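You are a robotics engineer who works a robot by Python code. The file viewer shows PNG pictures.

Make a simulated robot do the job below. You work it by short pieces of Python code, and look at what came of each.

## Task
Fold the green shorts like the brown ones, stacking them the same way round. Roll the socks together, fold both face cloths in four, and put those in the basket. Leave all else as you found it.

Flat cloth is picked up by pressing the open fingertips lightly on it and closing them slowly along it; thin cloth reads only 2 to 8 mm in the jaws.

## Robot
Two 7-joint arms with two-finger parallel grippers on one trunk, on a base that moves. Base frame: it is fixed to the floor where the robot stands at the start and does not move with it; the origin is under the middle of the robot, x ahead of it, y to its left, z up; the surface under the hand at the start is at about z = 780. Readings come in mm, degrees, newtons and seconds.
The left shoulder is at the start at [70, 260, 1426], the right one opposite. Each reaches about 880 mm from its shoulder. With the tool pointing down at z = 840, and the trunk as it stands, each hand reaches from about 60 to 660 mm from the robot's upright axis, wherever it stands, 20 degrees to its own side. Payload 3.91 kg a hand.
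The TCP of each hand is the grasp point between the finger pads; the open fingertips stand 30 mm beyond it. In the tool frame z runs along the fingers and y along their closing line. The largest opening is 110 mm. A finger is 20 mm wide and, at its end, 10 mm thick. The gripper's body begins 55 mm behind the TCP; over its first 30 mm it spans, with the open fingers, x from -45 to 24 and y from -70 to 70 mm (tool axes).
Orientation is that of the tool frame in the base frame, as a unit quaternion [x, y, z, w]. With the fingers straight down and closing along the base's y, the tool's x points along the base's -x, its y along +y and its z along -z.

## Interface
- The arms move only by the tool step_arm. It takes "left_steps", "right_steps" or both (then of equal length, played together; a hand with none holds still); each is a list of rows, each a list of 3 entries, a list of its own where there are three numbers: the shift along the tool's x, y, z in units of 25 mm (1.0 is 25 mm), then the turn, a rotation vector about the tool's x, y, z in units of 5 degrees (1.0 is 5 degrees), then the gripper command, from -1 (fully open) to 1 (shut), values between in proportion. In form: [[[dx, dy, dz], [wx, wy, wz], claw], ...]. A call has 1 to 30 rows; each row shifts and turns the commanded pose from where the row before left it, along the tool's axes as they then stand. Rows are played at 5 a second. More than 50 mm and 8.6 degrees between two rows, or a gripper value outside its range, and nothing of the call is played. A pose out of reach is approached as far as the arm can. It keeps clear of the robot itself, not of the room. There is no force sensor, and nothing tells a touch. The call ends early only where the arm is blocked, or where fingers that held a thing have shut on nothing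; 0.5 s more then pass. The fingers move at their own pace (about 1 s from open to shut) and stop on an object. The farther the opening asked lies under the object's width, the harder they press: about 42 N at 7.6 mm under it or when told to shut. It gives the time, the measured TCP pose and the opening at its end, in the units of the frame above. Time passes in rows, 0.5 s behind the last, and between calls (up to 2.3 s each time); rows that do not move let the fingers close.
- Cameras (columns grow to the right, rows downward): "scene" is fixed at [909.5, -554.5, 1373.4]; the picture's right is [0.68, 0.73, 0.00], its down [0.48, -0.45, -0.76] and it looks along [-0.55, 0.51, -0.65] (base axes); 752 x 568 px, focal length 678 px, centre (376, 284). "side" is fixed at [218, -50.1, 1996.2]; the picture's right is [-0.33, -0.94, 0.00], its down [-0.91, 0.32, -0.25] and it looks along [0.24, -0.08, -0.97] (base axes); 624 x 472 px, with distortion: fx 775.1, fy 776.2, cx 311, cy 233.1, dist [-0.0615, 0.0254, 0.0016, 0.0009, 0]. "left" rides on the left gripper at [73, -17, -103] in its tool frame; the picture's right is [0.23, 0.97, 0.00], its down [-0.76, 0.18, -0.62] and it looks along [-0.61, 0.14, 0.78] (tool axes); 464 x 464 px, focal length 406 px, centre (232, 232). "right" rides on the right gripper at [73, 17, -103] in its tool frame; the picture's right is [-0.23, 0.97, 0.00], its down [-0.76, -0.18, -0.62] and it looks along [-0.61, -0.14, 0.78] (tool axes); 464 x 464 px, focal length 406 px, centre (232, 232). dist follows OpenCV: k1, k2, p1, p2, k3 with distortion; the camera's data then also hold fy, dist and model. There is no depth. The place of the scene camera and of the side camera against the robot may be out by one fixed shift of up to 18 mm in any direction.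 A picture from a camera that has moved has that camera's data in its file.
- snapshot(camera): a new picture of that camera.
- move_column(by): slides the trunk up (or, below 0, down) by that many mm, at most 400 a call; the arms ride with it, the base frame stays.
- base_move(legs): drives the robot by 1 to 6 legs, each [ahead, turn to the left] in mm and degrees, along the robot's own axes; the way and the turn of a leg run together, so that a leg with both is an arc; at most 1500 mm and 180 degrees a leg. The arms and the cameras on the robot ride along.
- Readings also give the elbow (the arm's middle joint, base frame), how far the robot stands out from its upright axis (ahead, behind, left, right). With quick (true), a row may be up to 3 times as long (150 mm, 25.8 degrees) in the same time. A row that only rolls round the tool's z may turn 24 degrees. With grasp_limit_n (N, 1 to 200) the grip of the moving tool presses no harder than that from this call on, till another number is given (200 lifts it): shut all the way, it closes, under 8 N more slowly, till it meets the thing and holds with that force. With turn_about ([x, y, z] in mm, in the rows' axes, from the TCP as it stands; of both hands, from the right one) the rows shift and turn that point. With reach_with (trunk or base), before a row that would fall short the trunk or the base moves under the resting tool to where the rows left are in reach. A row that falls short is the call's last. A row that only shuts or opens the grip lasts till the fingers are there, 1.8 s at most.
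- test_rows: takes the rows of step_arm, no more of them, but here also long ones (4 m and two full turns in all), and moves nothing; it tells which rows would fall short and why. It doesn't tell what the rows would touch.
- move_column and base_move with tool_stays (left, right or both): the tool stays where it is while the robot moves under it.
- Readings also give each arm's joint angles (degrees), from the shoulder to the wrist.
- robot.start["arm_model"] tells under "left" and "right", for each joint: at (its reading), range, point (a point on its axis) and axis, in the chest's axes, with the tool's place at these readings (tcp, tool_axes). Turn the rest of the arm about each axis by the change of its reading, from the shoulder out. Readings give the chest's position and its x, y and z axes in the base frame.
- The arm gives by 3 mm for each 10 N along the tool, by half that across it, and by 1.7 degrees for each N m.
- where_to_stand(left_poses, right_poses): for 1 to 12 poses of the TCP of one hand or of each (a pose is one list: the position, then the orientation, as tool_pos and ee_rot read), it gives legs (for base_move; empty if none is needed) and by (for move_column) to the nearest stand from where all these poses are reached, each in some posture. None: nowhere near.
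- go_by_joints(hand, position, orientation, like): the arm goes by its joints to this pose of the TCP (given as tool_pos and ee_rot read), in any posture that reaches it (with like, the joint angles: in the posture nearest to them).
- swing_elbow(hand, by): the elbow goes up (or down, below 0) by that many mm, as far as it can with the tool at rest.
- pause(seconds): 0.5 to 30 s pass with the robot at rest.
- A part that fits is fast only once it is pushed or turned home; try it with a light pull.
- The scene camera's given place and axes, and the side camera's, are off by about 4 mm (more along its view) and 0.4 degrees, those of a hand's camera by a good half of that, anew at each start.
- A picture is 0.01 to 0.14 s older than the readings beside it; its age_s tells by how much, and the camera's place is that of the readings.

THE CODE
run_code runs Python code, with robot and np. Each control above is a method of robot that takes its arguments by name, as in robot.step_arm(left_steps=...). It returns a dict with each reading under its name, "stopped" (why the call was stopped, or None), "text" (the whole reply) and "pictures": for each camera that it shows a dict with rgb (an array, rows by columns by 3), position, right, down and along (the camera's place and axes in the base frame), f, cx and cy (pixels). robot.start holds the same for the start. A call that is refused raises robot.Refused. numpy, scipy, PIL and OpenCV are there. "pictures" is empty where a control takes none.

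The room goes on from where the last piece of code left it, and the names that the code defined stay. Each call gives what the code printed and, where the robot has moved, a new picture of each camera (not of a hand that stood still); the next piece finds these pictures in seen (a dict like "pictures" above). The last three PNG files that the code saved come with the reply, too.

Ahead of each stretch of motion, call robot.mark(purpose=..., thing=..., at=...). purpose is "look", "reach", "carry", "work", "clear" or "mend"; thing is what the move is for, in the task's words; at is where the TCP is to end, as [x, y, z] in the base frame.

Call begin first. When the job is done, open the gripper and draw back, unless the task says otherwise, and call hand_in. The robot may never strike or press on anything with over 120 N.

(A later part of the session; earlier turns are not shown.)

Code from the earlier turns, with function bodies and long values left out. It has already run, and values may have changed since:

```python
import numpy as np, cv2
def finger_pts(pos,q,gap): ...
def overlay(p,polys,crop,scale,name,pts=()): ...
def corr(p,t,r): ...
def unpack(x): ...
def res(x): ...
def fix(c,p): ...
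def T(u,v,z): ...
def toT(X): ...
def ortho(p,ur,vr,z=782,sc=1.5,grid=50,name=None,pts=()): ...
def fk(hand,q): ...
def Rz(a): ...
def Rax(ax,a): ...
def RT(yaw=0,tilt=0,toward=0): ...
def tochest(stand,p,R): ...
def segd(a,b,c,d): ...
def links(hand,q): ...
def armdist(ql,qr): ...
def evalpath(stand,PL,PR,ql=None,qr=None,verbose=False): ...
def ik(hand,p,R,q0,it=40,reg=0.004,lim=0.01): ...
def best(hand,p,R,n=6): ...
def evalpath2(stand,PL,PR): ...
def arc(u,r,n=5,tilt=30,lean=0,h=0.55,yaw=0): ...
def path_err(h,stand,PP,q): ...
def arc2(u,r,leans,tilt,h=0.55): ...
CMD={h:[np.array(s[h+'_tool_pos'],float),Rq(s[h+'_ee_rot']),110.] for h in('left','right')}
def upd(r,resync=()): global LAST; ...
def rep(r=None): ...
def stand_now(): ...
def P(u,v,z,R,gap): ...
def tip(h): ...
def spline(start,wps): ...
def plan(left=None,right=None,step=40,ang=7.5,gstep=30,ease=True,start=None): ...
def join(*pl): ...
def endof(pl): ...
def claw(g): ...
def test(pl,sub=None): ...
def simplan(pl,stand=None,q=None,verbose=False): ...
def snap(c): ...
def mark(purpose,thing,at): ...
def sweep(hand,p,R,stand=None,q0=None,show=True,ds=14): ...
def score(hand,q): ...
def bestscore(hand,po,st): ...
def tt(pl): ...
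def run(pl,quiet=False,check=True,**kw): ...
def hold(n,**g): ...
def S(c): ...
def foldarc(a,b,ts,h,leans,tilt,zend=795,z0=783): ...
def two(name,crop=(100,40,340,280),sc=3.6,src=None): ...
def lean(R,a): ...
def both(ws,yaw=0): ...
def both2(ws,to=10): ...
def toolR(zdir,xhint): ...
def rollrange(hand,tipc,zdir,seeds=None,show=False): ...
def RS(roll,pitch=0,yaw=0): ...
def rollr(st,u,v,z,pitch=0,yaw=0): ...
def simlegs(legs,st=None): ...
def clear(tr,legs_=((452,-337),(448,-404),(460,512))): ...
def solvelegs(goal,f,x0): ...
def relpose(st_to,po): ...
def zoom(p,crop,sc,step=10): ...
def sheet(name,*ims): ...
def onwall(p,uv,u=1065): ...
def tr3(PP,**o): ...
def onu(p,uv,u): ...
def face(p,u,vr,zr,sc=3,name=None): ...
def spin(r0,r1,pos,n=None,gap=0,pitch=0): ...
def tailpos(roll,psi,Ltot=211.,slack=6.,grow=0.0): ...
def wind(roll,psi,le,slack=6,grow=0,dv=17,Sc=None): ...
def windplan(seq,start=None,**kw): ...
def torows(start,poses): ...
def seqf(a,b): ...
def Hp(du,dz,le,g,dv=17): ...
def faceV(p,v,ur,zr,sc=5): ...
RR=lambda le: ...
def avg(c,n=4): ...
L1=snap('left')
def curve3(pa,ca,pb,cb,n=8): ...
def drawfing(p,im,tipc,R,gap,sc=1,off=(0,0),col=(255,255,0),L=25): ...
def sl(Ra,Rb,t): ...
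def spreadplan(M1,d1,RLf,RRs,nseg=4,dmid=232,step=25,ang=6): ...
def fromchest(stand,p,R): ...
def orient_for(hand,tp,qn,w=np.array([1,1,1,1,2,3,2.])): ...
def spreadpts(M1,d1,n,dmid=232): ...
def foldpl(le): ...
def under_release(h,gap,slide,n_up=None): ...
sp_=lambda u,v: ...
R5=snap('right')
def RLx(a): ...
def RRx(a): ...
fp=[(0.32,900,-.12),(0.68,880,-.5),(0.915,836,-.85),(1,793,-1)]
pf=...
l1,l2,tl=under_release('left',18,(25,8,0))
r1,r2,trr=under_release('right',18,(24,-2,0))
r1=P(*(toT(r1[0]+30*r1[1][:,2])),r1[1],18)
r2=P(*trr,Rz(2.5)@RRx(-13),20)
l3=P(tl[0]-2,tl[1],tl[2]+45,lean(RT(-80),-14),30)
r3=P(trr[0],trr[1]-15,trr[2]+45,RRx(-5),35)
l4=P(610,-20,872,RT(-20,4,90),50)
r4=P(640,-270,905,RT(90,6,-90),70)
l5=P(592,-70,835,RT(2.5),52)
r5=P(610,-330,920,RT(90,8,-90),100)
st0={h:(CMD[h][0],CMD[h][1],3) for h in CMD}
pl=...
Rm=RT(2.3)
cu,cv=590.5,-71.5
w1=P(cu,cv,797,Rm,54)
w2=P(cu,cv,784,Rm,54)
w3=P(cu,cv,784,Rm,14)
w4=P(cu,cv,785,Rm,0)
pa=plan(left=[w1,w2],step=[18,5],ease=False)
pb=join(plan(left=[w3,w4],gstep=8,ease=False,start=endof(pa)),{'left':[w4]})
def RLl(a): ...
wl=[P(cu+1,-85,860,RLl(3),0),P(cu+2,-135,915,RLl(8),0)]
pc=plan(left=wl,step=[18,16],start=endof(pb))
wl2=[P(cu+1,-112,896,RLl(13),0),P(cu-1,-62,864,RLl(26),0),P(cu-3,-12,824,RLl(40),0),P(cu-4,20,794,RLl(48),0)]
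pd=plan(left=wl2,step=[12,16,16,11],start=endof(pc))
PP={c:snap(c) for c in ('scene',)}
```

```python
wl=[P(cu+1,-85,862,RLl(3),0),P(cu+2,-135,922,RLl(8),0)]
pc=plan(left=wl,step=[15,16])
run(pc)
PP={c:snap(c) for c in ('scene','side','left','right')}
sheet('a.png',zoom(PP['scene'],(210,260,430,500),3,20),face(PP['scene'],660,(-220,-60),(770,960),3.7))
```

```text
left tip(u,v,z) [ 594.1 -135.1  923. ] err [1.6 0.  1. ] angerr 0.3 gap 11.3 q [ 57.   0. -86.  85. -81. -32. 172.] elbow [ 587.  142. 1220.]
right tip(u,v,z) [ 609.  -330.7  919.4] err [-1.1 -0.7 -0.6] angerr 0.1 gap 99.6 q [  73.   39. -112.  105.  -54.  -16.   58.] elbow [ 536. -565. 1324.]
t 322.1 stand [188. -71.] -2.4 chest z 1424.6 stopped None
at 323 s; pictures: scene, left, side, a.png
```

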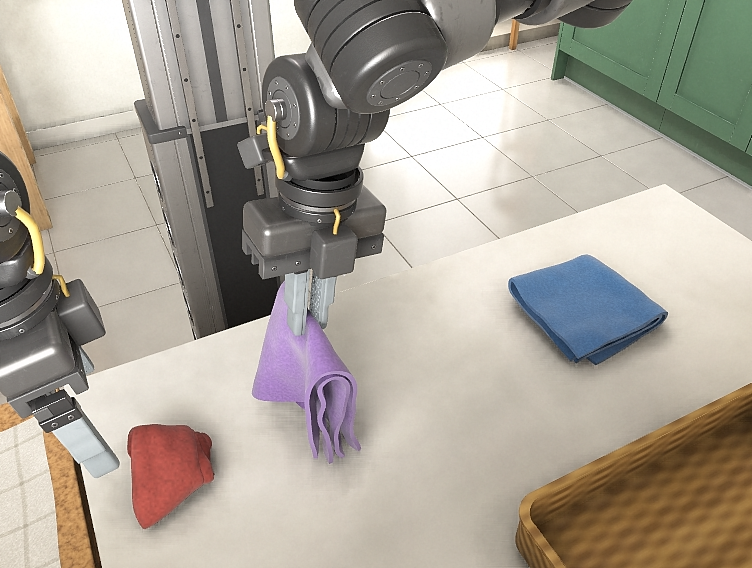

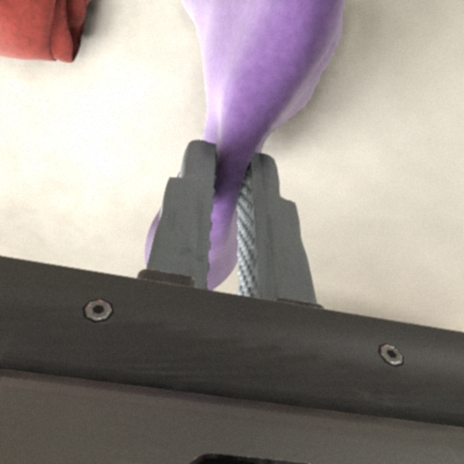

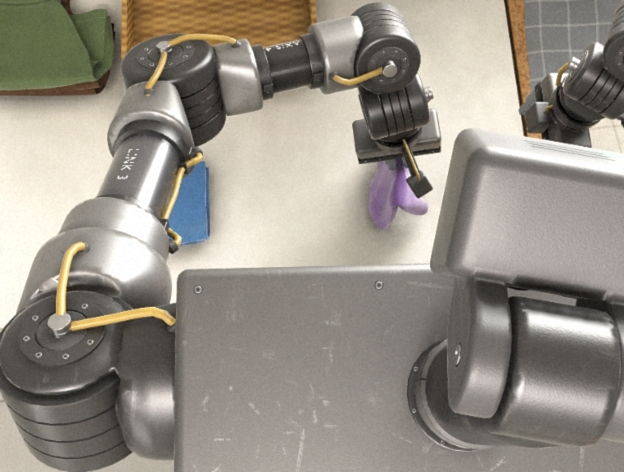

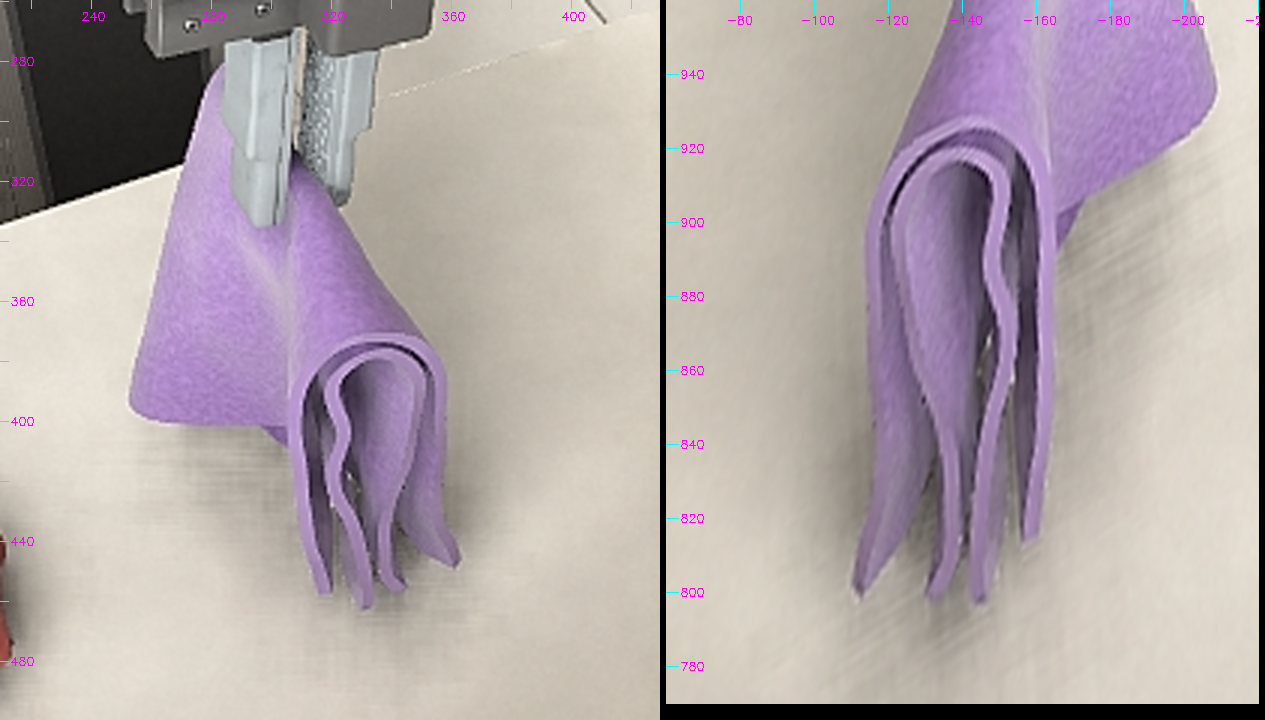

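```python
SD=PP['side'];SC_=PP['scene']
sheet('a.png',ortho(L1,(770,1070),(-60,200),z=785,sc=2.5,grid=20),ortho(L1,(770,1070),(-60,200),z=834,sc=2.5,grid=20))
sheet('b.png',ortho(R5 if False else SD,(760,940),(-60,330),z=785,sc=2,grid=20),ortho(SC_,(760,940),(-60,330),z=834,sc=2,grid=20))
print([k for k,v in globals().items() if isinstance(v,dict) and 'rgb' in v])
```

```text
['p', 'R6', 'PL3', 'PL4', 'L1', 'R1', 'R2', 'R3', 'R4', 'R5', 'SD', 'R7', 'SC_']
at 323 s; pictures: a.png, b.png
```

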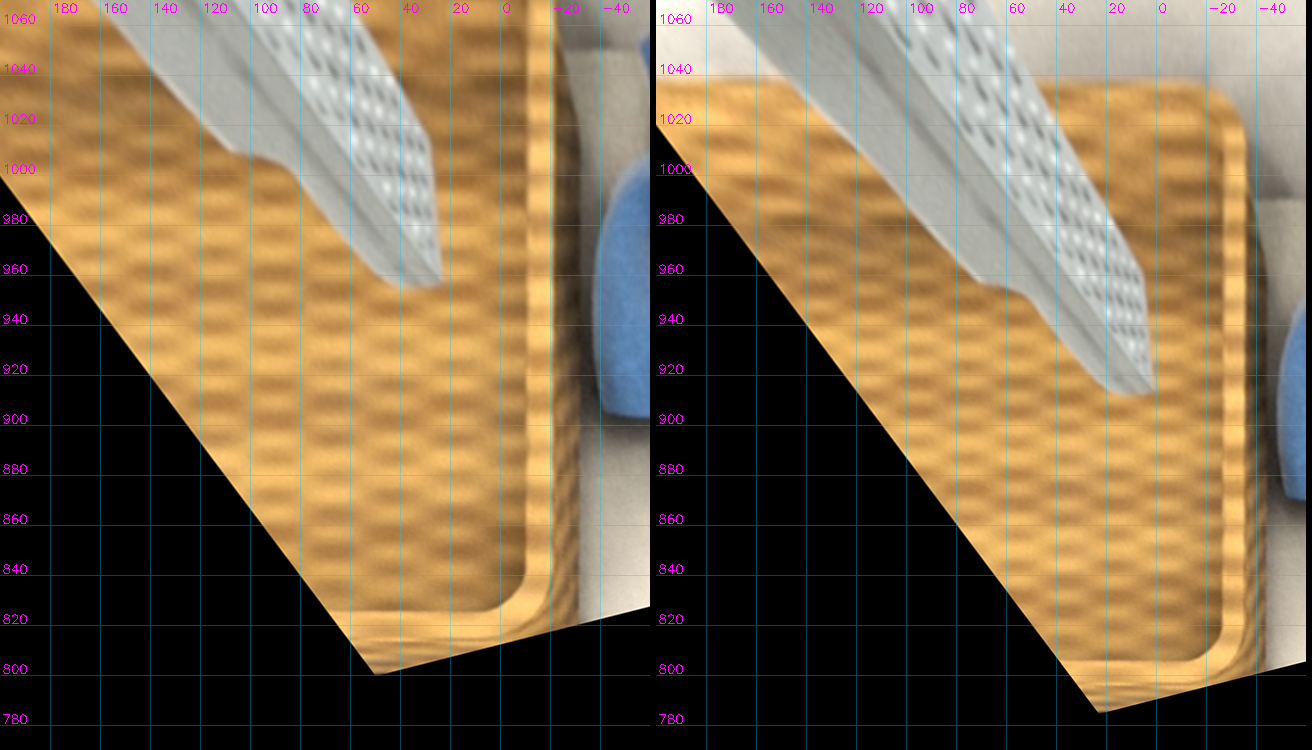

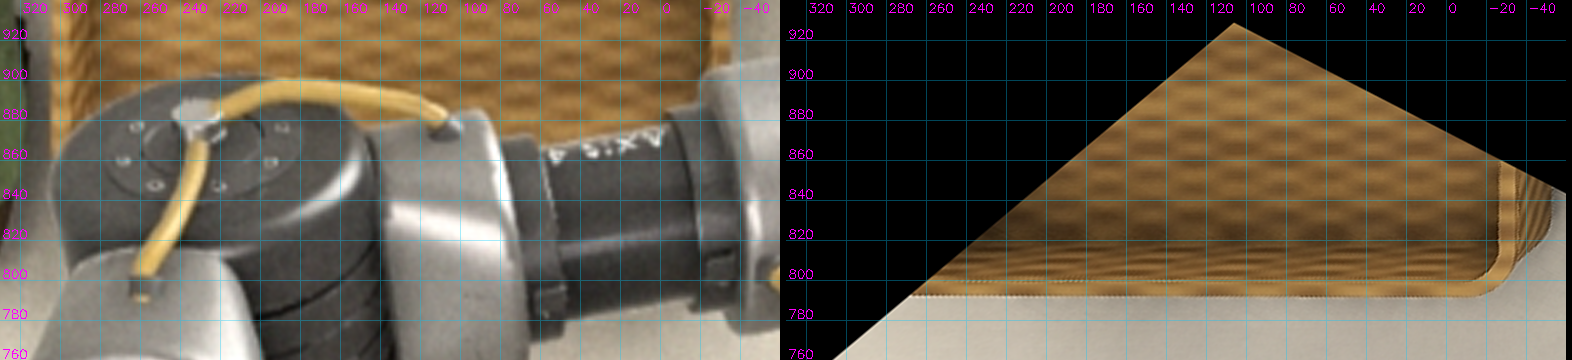

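```python
sheet('a.png',ortho(SD,(860,930),(240,340),z=834,sc=6,grid=10))
def RLb(a,b=0): return lean(RT(0,a,90),b)
keys={'p_hang':('left',P(885,50,930,RLb(6,4),0)),'p_mid':('left',P(885,170,850,RLb(22,3),0)),'p_end':('left',P(885,250,803,RLb(18),0)),
'b_rim':('left',P(885,-40,950,RLb(10,4),0)),'b_end':('left',P(885,105,803,RLb(35),0)),'b_pick':('left',P(592,292,786,RLb(0),0)),
's_pick':('right',P(590,-295,790,RT(90),0)),'s_put':('right',P(985,40,812,RT(20,35,-150),0))}
for du,dz in ((0,-150),(0,-220),(55,-100),(55,-160),(55,-220)):
    s2=list(stand_now());s2[0]+=du;s2[3]+=dz;o={}
    for k,(h,po) in keys.items():
        q,e,a,_=ik(h,*tochest(s2,*po[:2]),[56,10,-90,70,-60,-30,150] if h=='left' else [60,20,-90,70,-50,-20,60]);o[k]=(int(e),int(q[3]),int(q[6]))
    print(du,dz,o)
```

```text
0 -150 {'p_hang': (0, 43, 133), 'p_mid': (0, 33, 113), 'p_end': (0, 18, 135), 'b_rim': (0, 33, 136), 'b_end': (0, 20, 137), 'b_pick': (0, 110, 141), 's_pick': (0, 110, 77), 's_put': (61, 15, 30)}
0 -220 {'p_hang': (0, 49, 137), 'p_mid': (0, 44, 117), 'p_end': (0, 26, 117), 'b_rim': (0, 38, 140), 'b_end': (0, 31, 120), 'b_pick': (0, 120, 150), 's_pick': (0, 119, 86), 's_put': (41, 17, 35)}
55 -100 {'p_hang': (0, 64, 142), 'p_mid': (0, 53, 114), 'p_end': (0, 29, 108), 'b_rim': (0, 57, 144), 'b_end': (0, 32, 114), 'b_pick': (0, 111, 136), 's_pick': (0, 112, 76), 's_put': (40, 16, 36)}
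55 -160 {'p_hang': (0, 70, 147), 'p_mid': (0, 62, 121), 'p_end': (0, 44, 109), 'b_rim': (0, 63, 150), 'b_end': (0, 47, 115), 'b_pick': (0, 121, 146), 's_pick': (0, 121, 87), 's_put': (19, 19, 41)}
55 -220 {'p_hang': (0, 73, 150), 'p_mid': (0, 69, 127), 'p_end': (0, 55, 115), 'b_rim': (0, 66, 153), 'b_end': (0, 58, 121), 'b_pick': (0, 130, 155), 's_pick': (0, 130, 96), 's_put': (4, 21, 46)}
at 323 s; pictures: a.png
```

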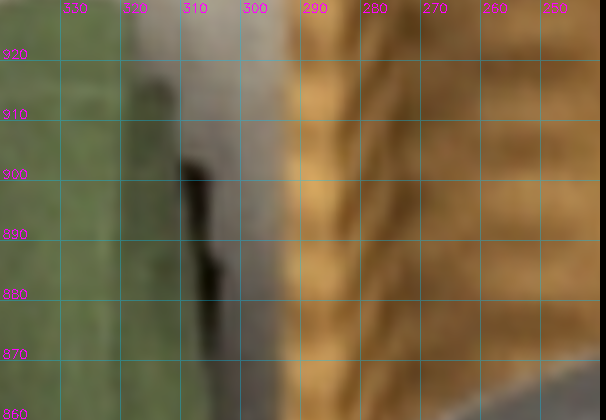

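```python
w=P(745,10,975,RLb(10,3),0)
pl=plan(left=[P(620,-105,955,RLb(10,1),0),w],step=[16,22]);print(tt(pl))
mark('carry','purple face cloth',P(877,247,804,RLb(18),0)[0]);run(pl,quiet=True)
r=robot.base_move(legs=[[55,0]]);upd(r,['left','right']);print(r['stopped'])
r=robot.move_column(by=-210,tool_stays='both');upd(r,['left','right']);rep()
pl=plan(left=[P(860,25,968,RLb(8,1),0),P(878,45,935,RLb(10),0)],step=[15,10]);print(tt(pl));run(pl)
PP={c:snap(c) for c in ('scene','side','left')}
sheet('a.png',zoom(PP['side'],(100,0,340,110),4,20),PP['left']['rgb'])
```

```text
every row is in reach
None
left tip(u,v,z) [800.7   8.2 975.7] err [0. 0. 0.] angerr 0.0 gap 11.3 q [ 94.  22. -87.  94. -84.   4. 166.] elbow [ 691.  276. 1247.]
right tip(u,v,z) [ 663.6 -333.4  919.9] err [0. 0. 0.] angerr 0.0 gap 99.6 q [  98.   44. -103.  126.  -72.    2.   79.] elbow [ 583. -593. 1253.]
t 332.0 stand [244. -74.] -2.3 chest z 1217.1 stopped None
every row is in reach
left tip(u,v,z) [878.1  44.6 934.5] err [ 0.1 -0.4 -0.5] angerr 0.1 gap 11.3 q [ 100.   17. -109.   71.  -69.   19.  149.] elbow [ 695.  247. 1266.]
right tip(u,v,z) [ 663.8 -333.4  919.7] err [ 0.2  0.1 -0.2] angerr 0.0 gap 99.6 q [  99.   44. -103.  126.  -72.    2.   79.] elbow [ 583. -593. 1252.]
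t 334.8 stand [244. -74.] -2.3 chest z 1215.1 stopped None
at 335 s; pictures: scene, right, left, side, a.png
```

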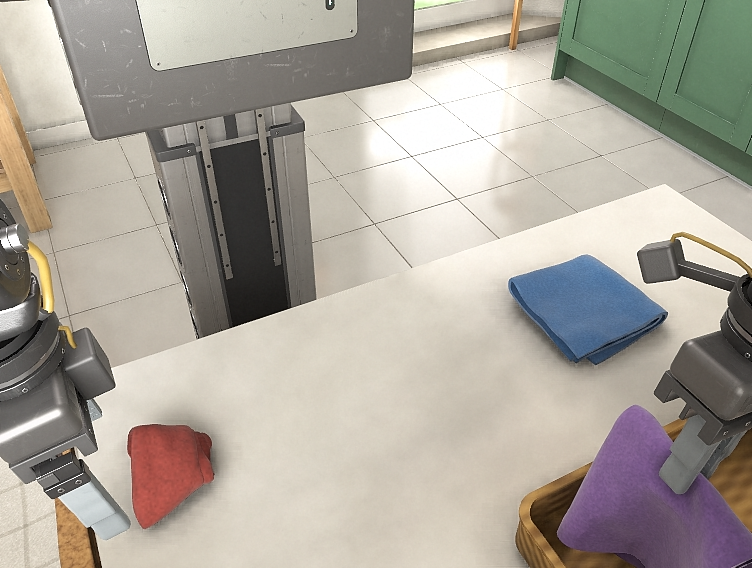

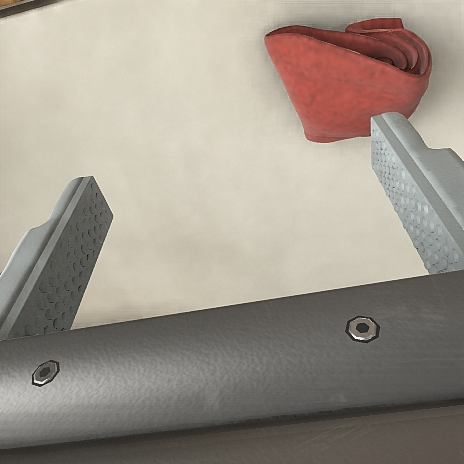

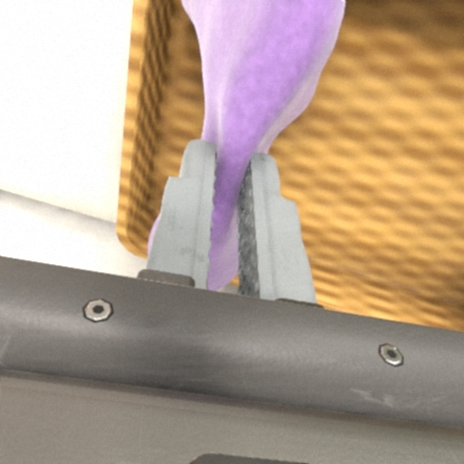

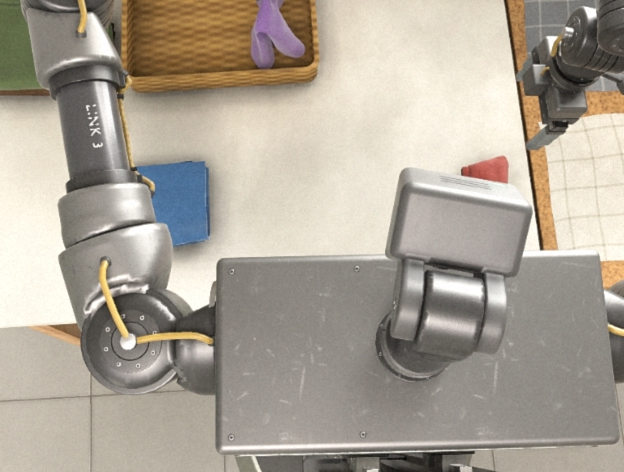

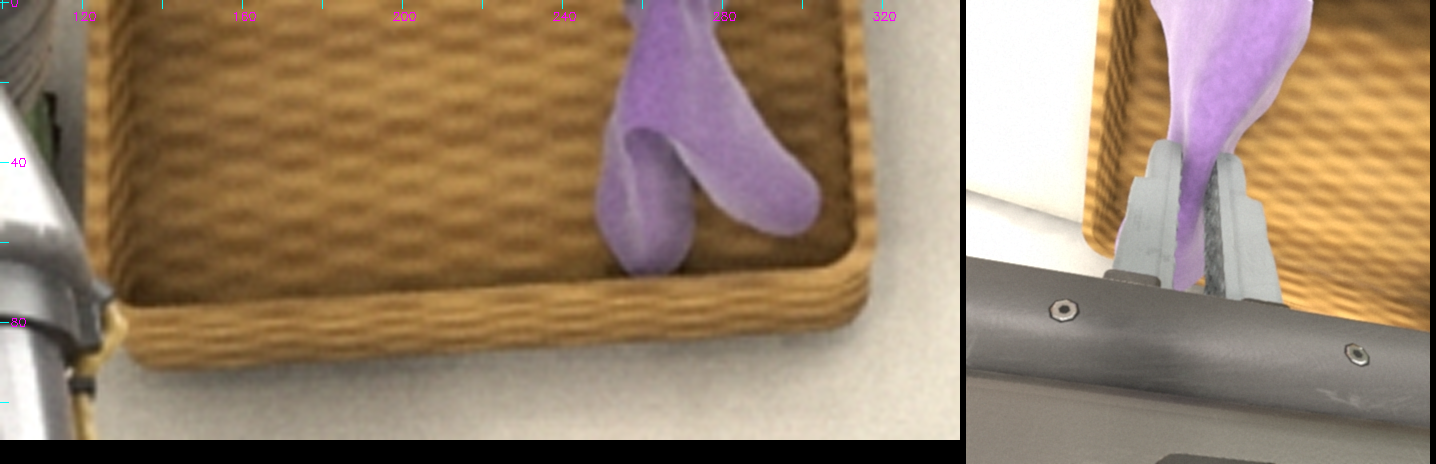

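```python
ub=880
wl=[P(ub,72,913,RLb(17),0),P(ub,130,877,RLb(26),0),P(ub,192,838,RLb(30),0),P(ub,228,814,RLb(24),0),P(ub,245,804,RLb(18),0)]
pl=plan(left=wl,step=[11,16,16,13,8],ang=4);print(tt(pl))
run(pl)
PP={c:snap(c) for c in ('scene','side','left')}
sheet('a.png',zoom(PP['side'],(100,0,340,110),4,20),zoom(PP['scene'],(560,360,752,568),3,20))
```

```text
every row is in reach
left tip(u,v,z) [879.8 245.2 803.6] err [-0.3  0.2 -0.3] angerr 0.3 gap 11.0 q [  87.   36. -117.   60.  -53.   26.  123.] elbow [ 655.  367. 1184.]
right tip(u,v,z) [ 663.7 -333.5  919.5] err [ 0.1 -0.1 -0.4] angerr 0.0 gap 99.6 q [  98.   44. -103.  126.  -72.    2.   79.] elbow [ 583. -593. 1252.]
t 340.4 stand [244. -74.] -2.3 chest z 1216.0 stopped None
at 340 s; pictures: scene, left, side, a.png
```

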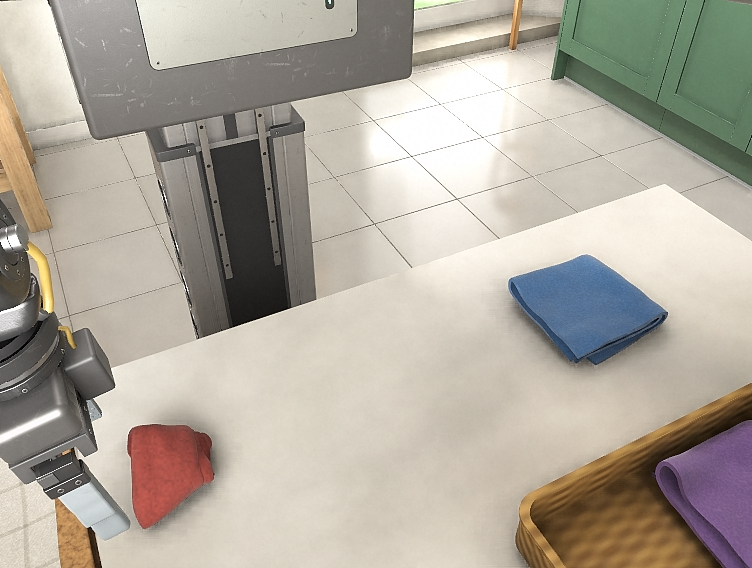

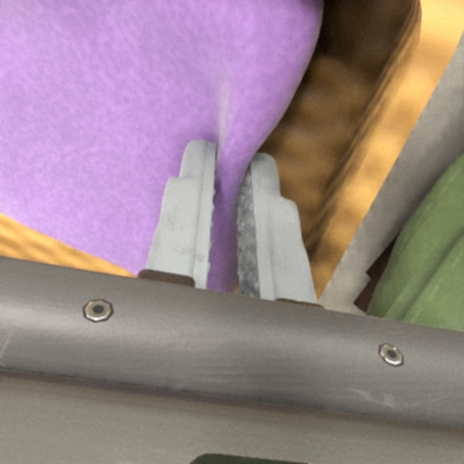

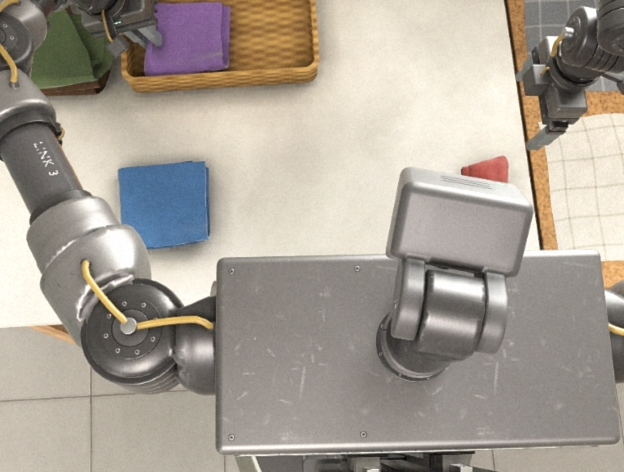

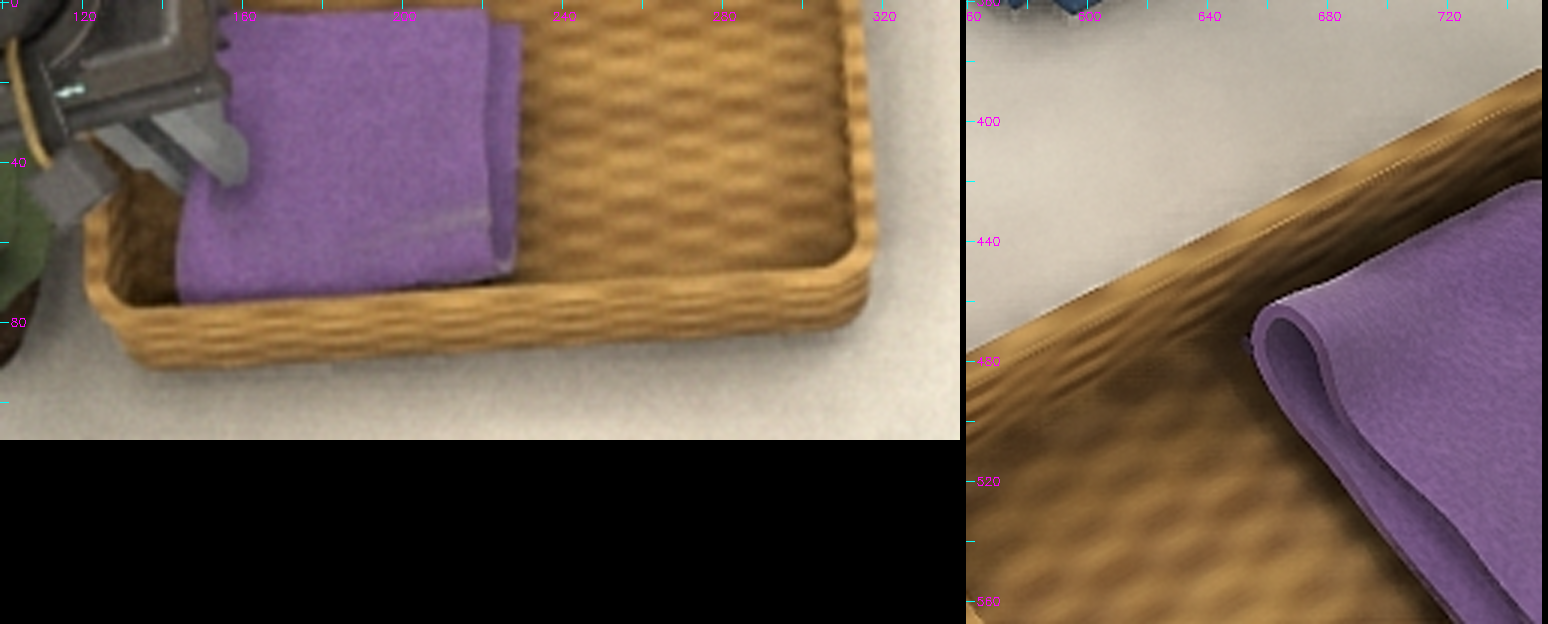

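```python
R_=CMD['left'][1];y=toT(R_[:,1]);y=y*np.sign(y[2]);t_=tip('left')+y*8
l1=P(*t_,R_,27);l2=P(t_[0],t_[1]+8,t_[2]+3,RLb(9),27);l3=P(t_[0],t_[1]+11,t_[2]+45,RLb(8),30);l4=P(800,250,900,RLb(8),40)
pl=plan(left=[l1,l2,l3,l4],step=[4,5,14,25],gstep=[8,8,30,30],ang=4.5,start={'left':(CMD['left'][0],R_,11)},ease=False)
mark('clear','purple face cloth',l4[0]);run(pl)
PP={c:snap(c) for c in ('scene','side','left')}
LP=PP['left'];sheet('a.png',ortho(PP['left'],(790,1040),(60,310),z=802,sc=3,grid=20),cv2.resize(PP['left']['rgb'],None,fx=1.6,fy=1.6))
```

```text
left tip(u,v,z) [800.2 249.6 899.7] err [ 0.  -0.4 -0.3] angerr 0.3 gap 41.3 q [ 101.   47. -114.   94.  -67.   11.  140.] elbow [ 612.  425. 1255.]
right tip(u,v,z) [ 664.  -333.4  919.5] err [ 0.4  0.  -0.4] angerr 0.0 gap 99.6 q [  99.   44. -103.  126.  -72.    2.   79.] elbow [ 583. -593. 1252.]
t 343.5 stand [244. -74.] -2.3 chest z 1214.7 stopped None
at 344 s; pictures: scene, left, side, a.png
```

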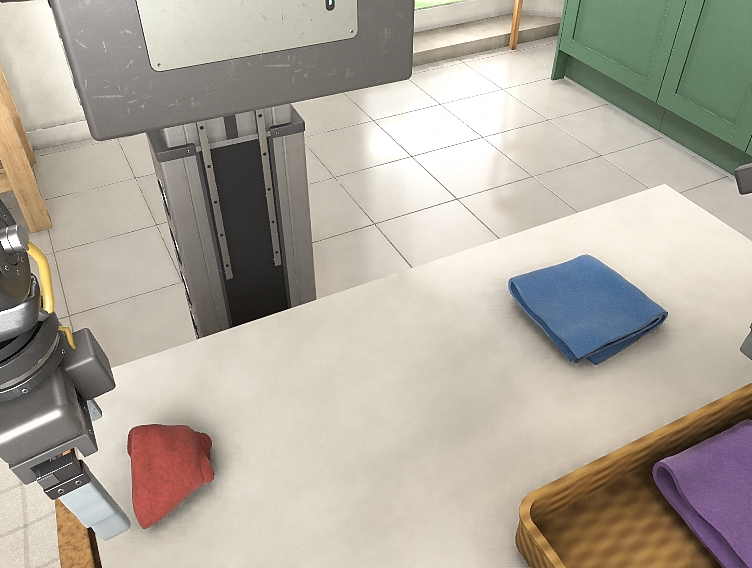

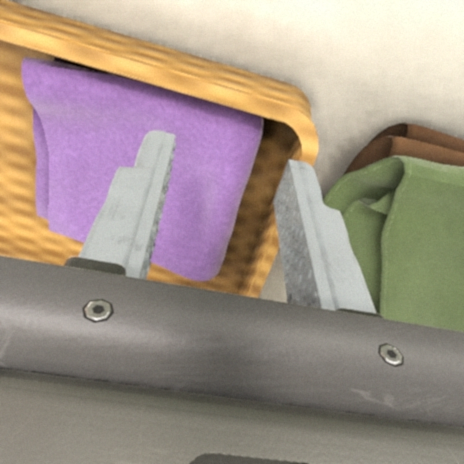

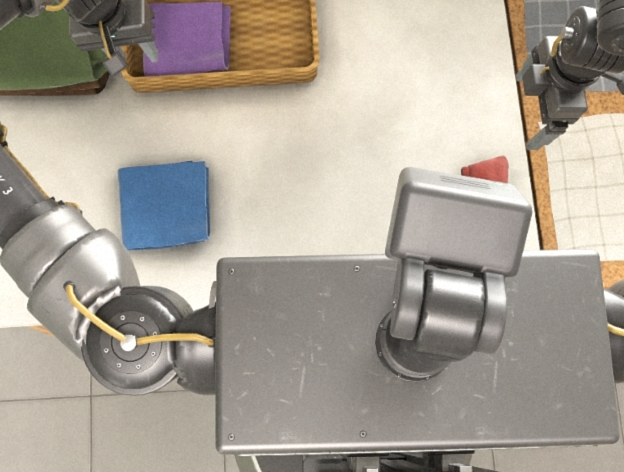

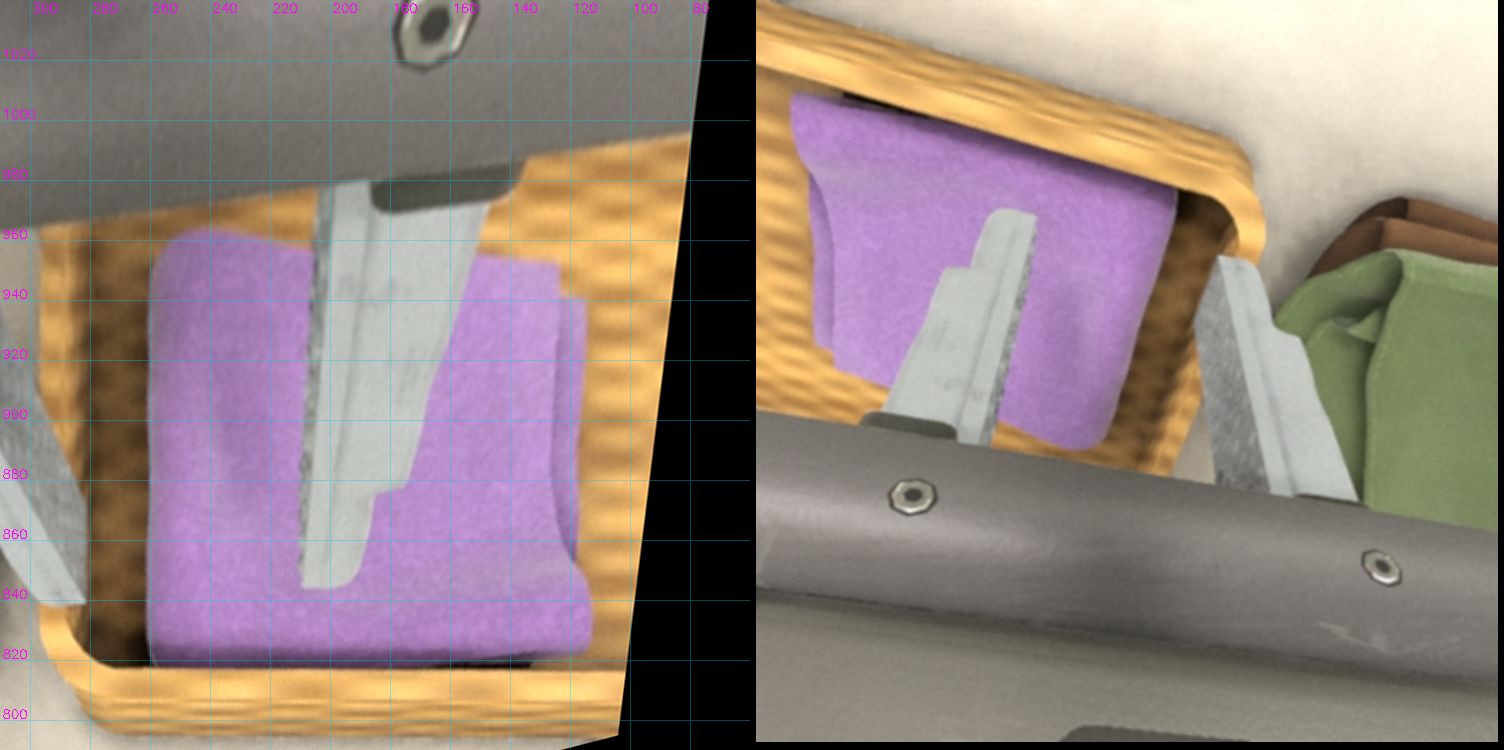

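```python
th=45;Rb=RT(0,th,90);yb=np.array([0,-np.cos(np.radians(th)),np.sin(np.radians(th))])
def Pb(v,z,g,gc=None): return P(*(np.array([591,v,z])+yb*g/2),Rb,g if gc is None else gc)
wl=[P(660,310,880,RLb(30),38),Pb(322,795,36),Pb(310,787.6,36),Pb(297,787.2,34)]
pa=plan(left=wl,step=[30,22,8,6]);
pb=join(plan(left=[Pb(292,787.4,18),Pb(290,787.8,10,0)],step=3,gstep=7,ease=False,start=endof(pa)),{'left':[Pb(290,787.8,10,0)]})
print(tt(join(pa,pb)))
mark('reach','blue face cloth',wl[-1][0]);run(pa)
PP={c:snap(c) for c in ('scene','side','left')}
sheet('a.png',zoom(PP['scene'],(490,200,730,390),3.5,20),zoom(PP['left'],(100,20,380,300),2.4,20))
```

```text
every row is in reach
left tip(u,v,z) [590.3 285.5 799.1] err [-0.6  0.5 -0. ] angerr 0.3 gap 35.3 q [  77.   81. -120.  108.  -30.   26.  117.] elbow [ 418.  547. 1181.]
right tip(u,v,z) [ 663.7 -333.2  919.6] err [ 0.1  0.2 -0.3] angerr 0.0 gap 99.6 q [  98.   44. -103.  126.  -72.    2.   79.] elbow [ 583. -593. 1252.]
t 347.0 stand [244. -74.] -2.3 chest z 1215.7 stopped None
at 347 s; pictures: scene, left, side, a.png
```

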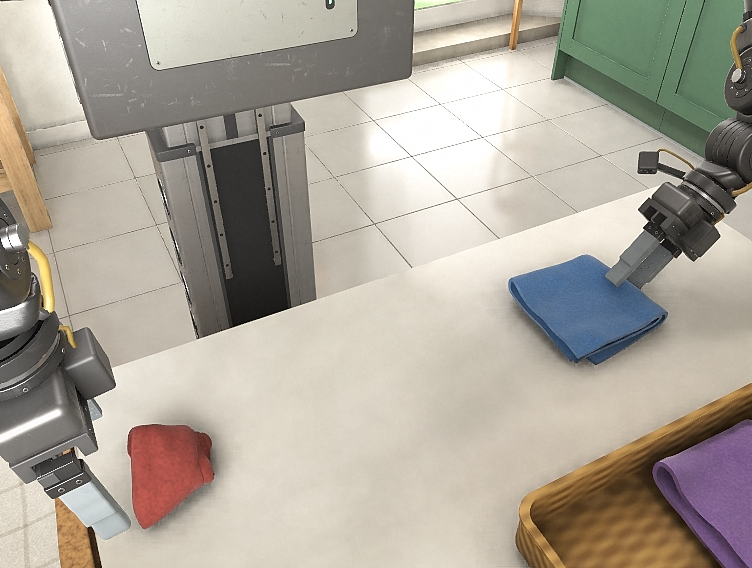

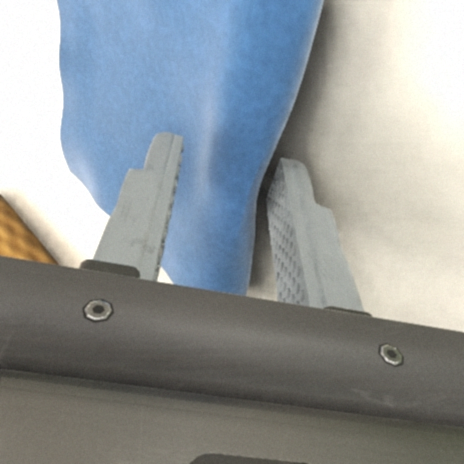

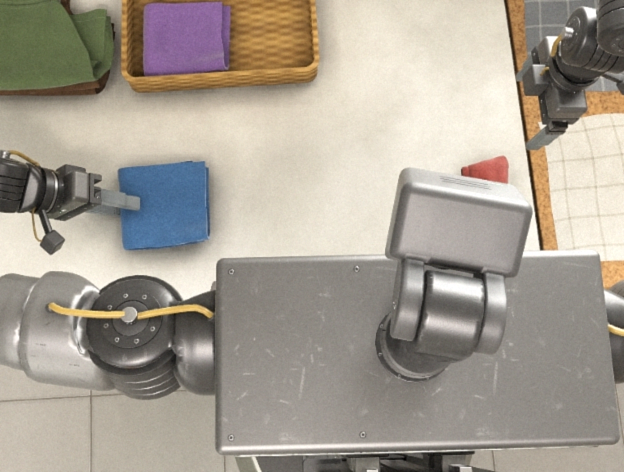

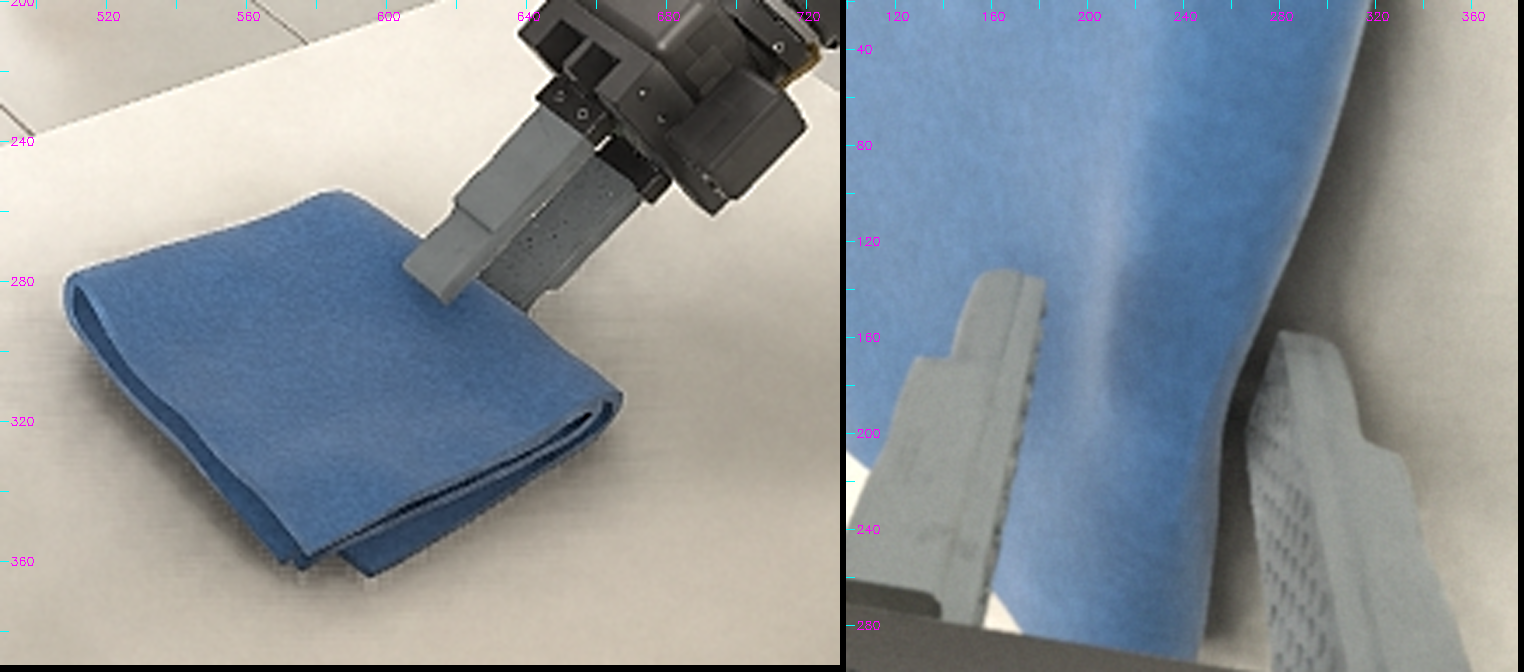

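```python
pb=join(plan(left=[Pb(284,787.2,33),Pb(282,787.4,18),Pb(282,788,10,0)],step=[5,4,4],gstep=8,ease=False),{'left':[Pb(282,788,10,0)]})
run(pb)
PP={c:snap(c) for c in ('scene','side','left')}
sheet('a.png',zoom(PP['scene'],(490,200,730,390),3.5,20),zoom(PP['left'],(100,20,380,300),2.4,20))
```

```text
left tip(u,v,z) [590.5 278.1 791.8] err [-0.6 -0.4  0.3] angerr 0.3 gap 12.0 q [  77.   80. -122.  108.  -27.   26.  117.] elbow [ 426.  545. 1179.]
right tip(u,v,z) [ 663.6 -333.4  919.7] err [ 0.   0.  -0.2] angerr 0.0 gap 99.6 q [  98.   44. -103.  126.  -72.    2.   79.] elbow [ 583. -593. 1252.]
t 349.4 stand [244. -74.] -2.3 chest z 1216.0 stopped None
at 349 s; pictures: scene, left, side, a.png
```

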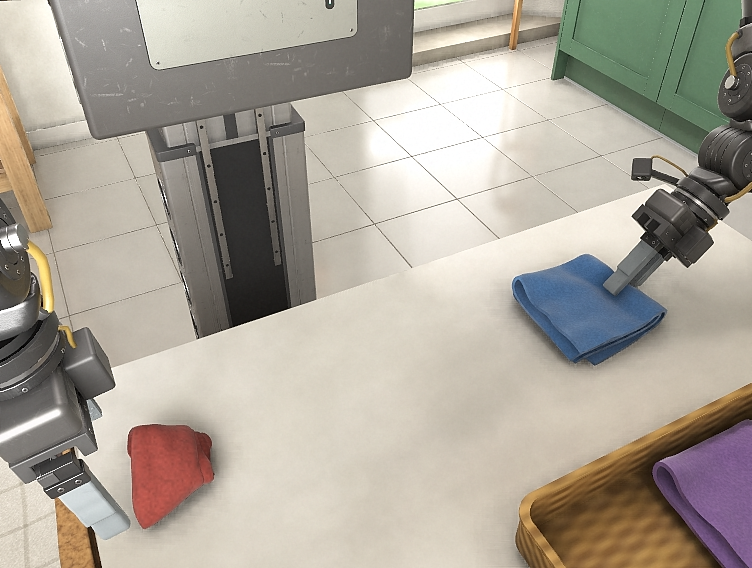

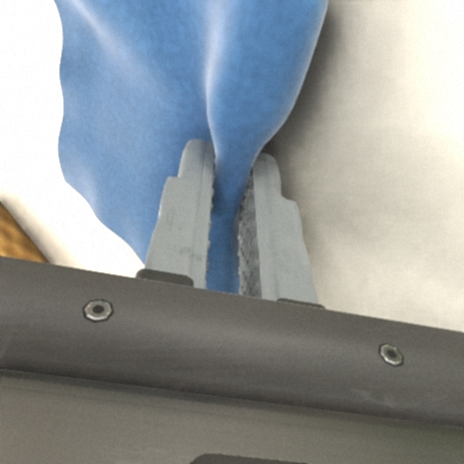

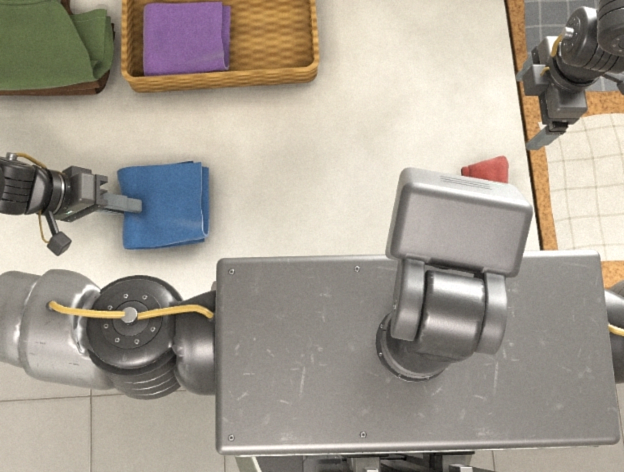

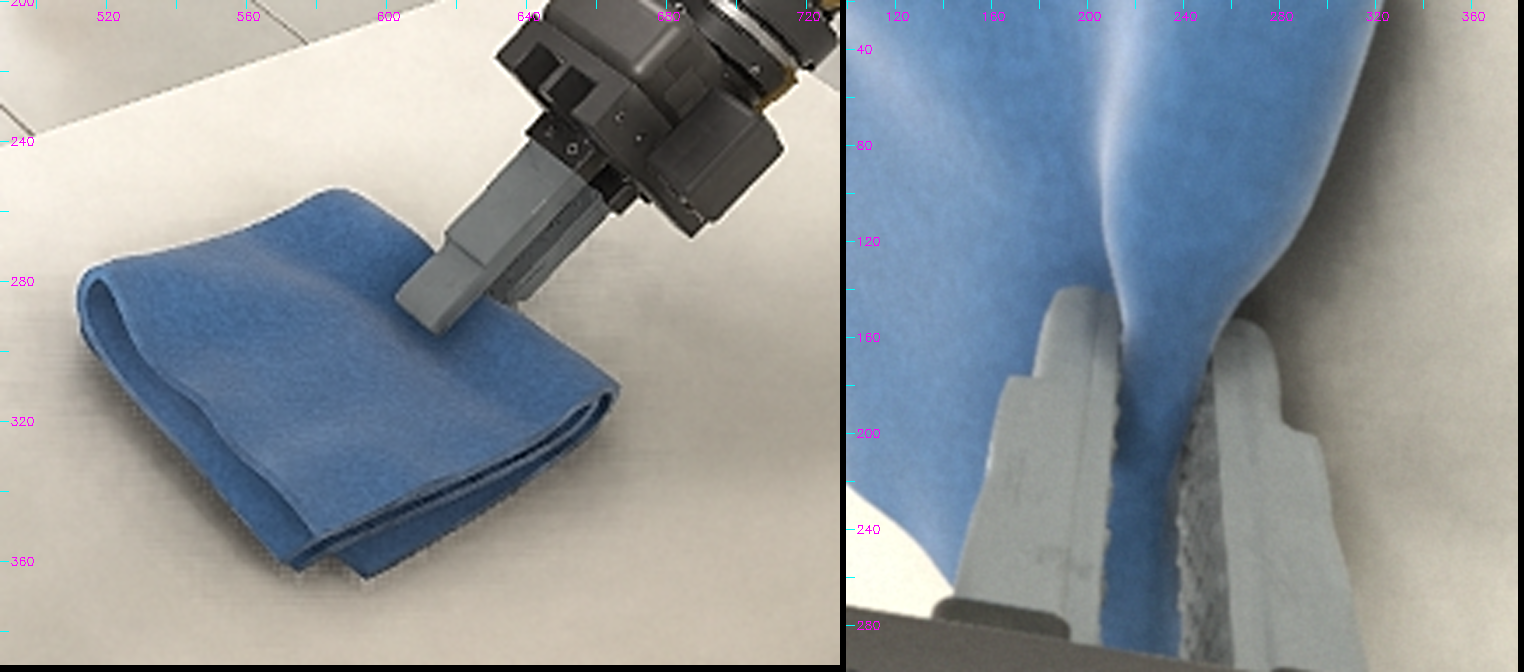

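```python
wl=[P(591,245,850,RLb(30),0),P(595,190,915,RLb(12),0),P(650,60,945,RLb(8,2),0),P(710,-50,950,RLb(10,3),0)]
pl=plan(left=wl,step=[14,18,25,20],ang=5);print(tt(pl),simplan(pl)[:2])
mark('carry','blue face cloth',P(880,100,804,RLb(33),0)[0]);run(pl)
PP={c:snap(c) for c in ('scene','side','left')}
sheet('a.png',zoom(PP['scene'],(360,280,600,540),3,20),face(PP['scene'],780,(-130,30),(770,980),3.7))
```

```text
left hand would fall short: row 12, 13, 14, 15, 16, 17, 18, 19, 20, 21, 22, 23, 24 (row 12: joint 3, 4, 7 at its end (1 is at the shoulder); short by 13.0 mm and 1.0 degrees; another posture of the arm reaches the last pose; with reach_with the robot looks for a place from which the rows are in reach) (46, 332)
Traceback (most recent call last):
  File "code163", line 3, in <module>
    mark('carry','blue face cloth',P(880,100,804,RLb(33),0)[0]);run(pl)
                                                                ~~~^^^^
  File "code22", line 6, in run
    if 'every row is in reach' not in t or 'fall short' in t: raise RuntimeError('not run: '+t)
                                                              ^^^^^^^^^^^^^^^^^^^^^^^^^^^^^^^^^
RuntimeError: not run: left hand would fall short: row 12, 13, 14, 15, 16, 17, 18, 19, 20, 21, 22, 23, 24 (row 12: joint 3, 4, 7 at its end (1 is at the shoulder); short by 13.0 mm and 1.0 degrees; another posture of the arm reaches the last pose; with reach_with the robot looks for a place from which the rows are in reach)
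at 349 s; pictures: scene, side
```

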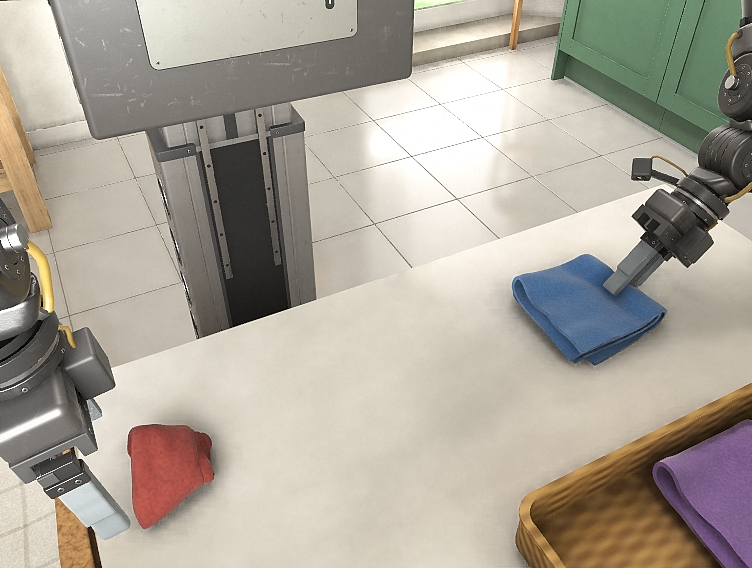

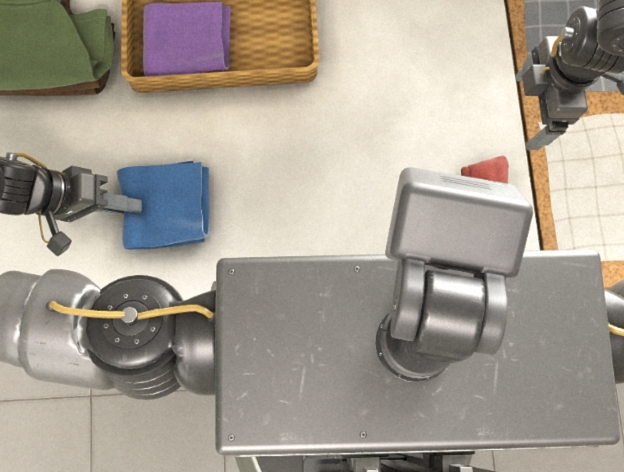

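```python
wl=[P(598,250,850,RLb(38),0),P(640,205,912,RLb(30),0),P(695,85,940,RLb(22),0),P(712,-40,948,RLb(16),0)]
pl=plan(left=wl,step=[14,18,25,20],ang=5);print(tt(pl),simplan(pl)[:2])
run(pl)
PP={c:snap(c) for c in ('scene','side','left')}
sheet('a.png',zoom(PP['scene'],(360,280,600,540),3,20),face(PP['scene'],780,(-130,30),(770,980),3.7))
```

```text
left hand would fall short: row 19, 20, 21, 22, 23 (row 19: joint 5, 7 at its end (1 is at the shoulder); short by 17.0 mm and 1.0 degrees; another posture of the arm reaches the last pose; with reach_with the robot looks for a place from which the rows are in reach) (24, 349)
Traceback (most recent call last):
  File "code164", line 3, in <module>
    run(pl)
    ~~~^^^^
  File "code22", line 6, in run
    if 'every row is in reach' not in t or 'fall short' in t: raise RuntimeError('not run: '+t)
                                                              ^^^^^^^^^^^^^^^^^^^^^^^^^^^^^^^^^
RuntimeError: not run: left hand would fall short: row 19, 20, 21, 22, 23 (row 19: joint 5, 7 at its end (1 is at the shoulder); short by 17.0 mm and 1.0 degrees; another posture of the arm reaches the last pose; with reach_with the robot looks for a place from which the rows are in reach)
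at 349 s; pictures: scene, side
```

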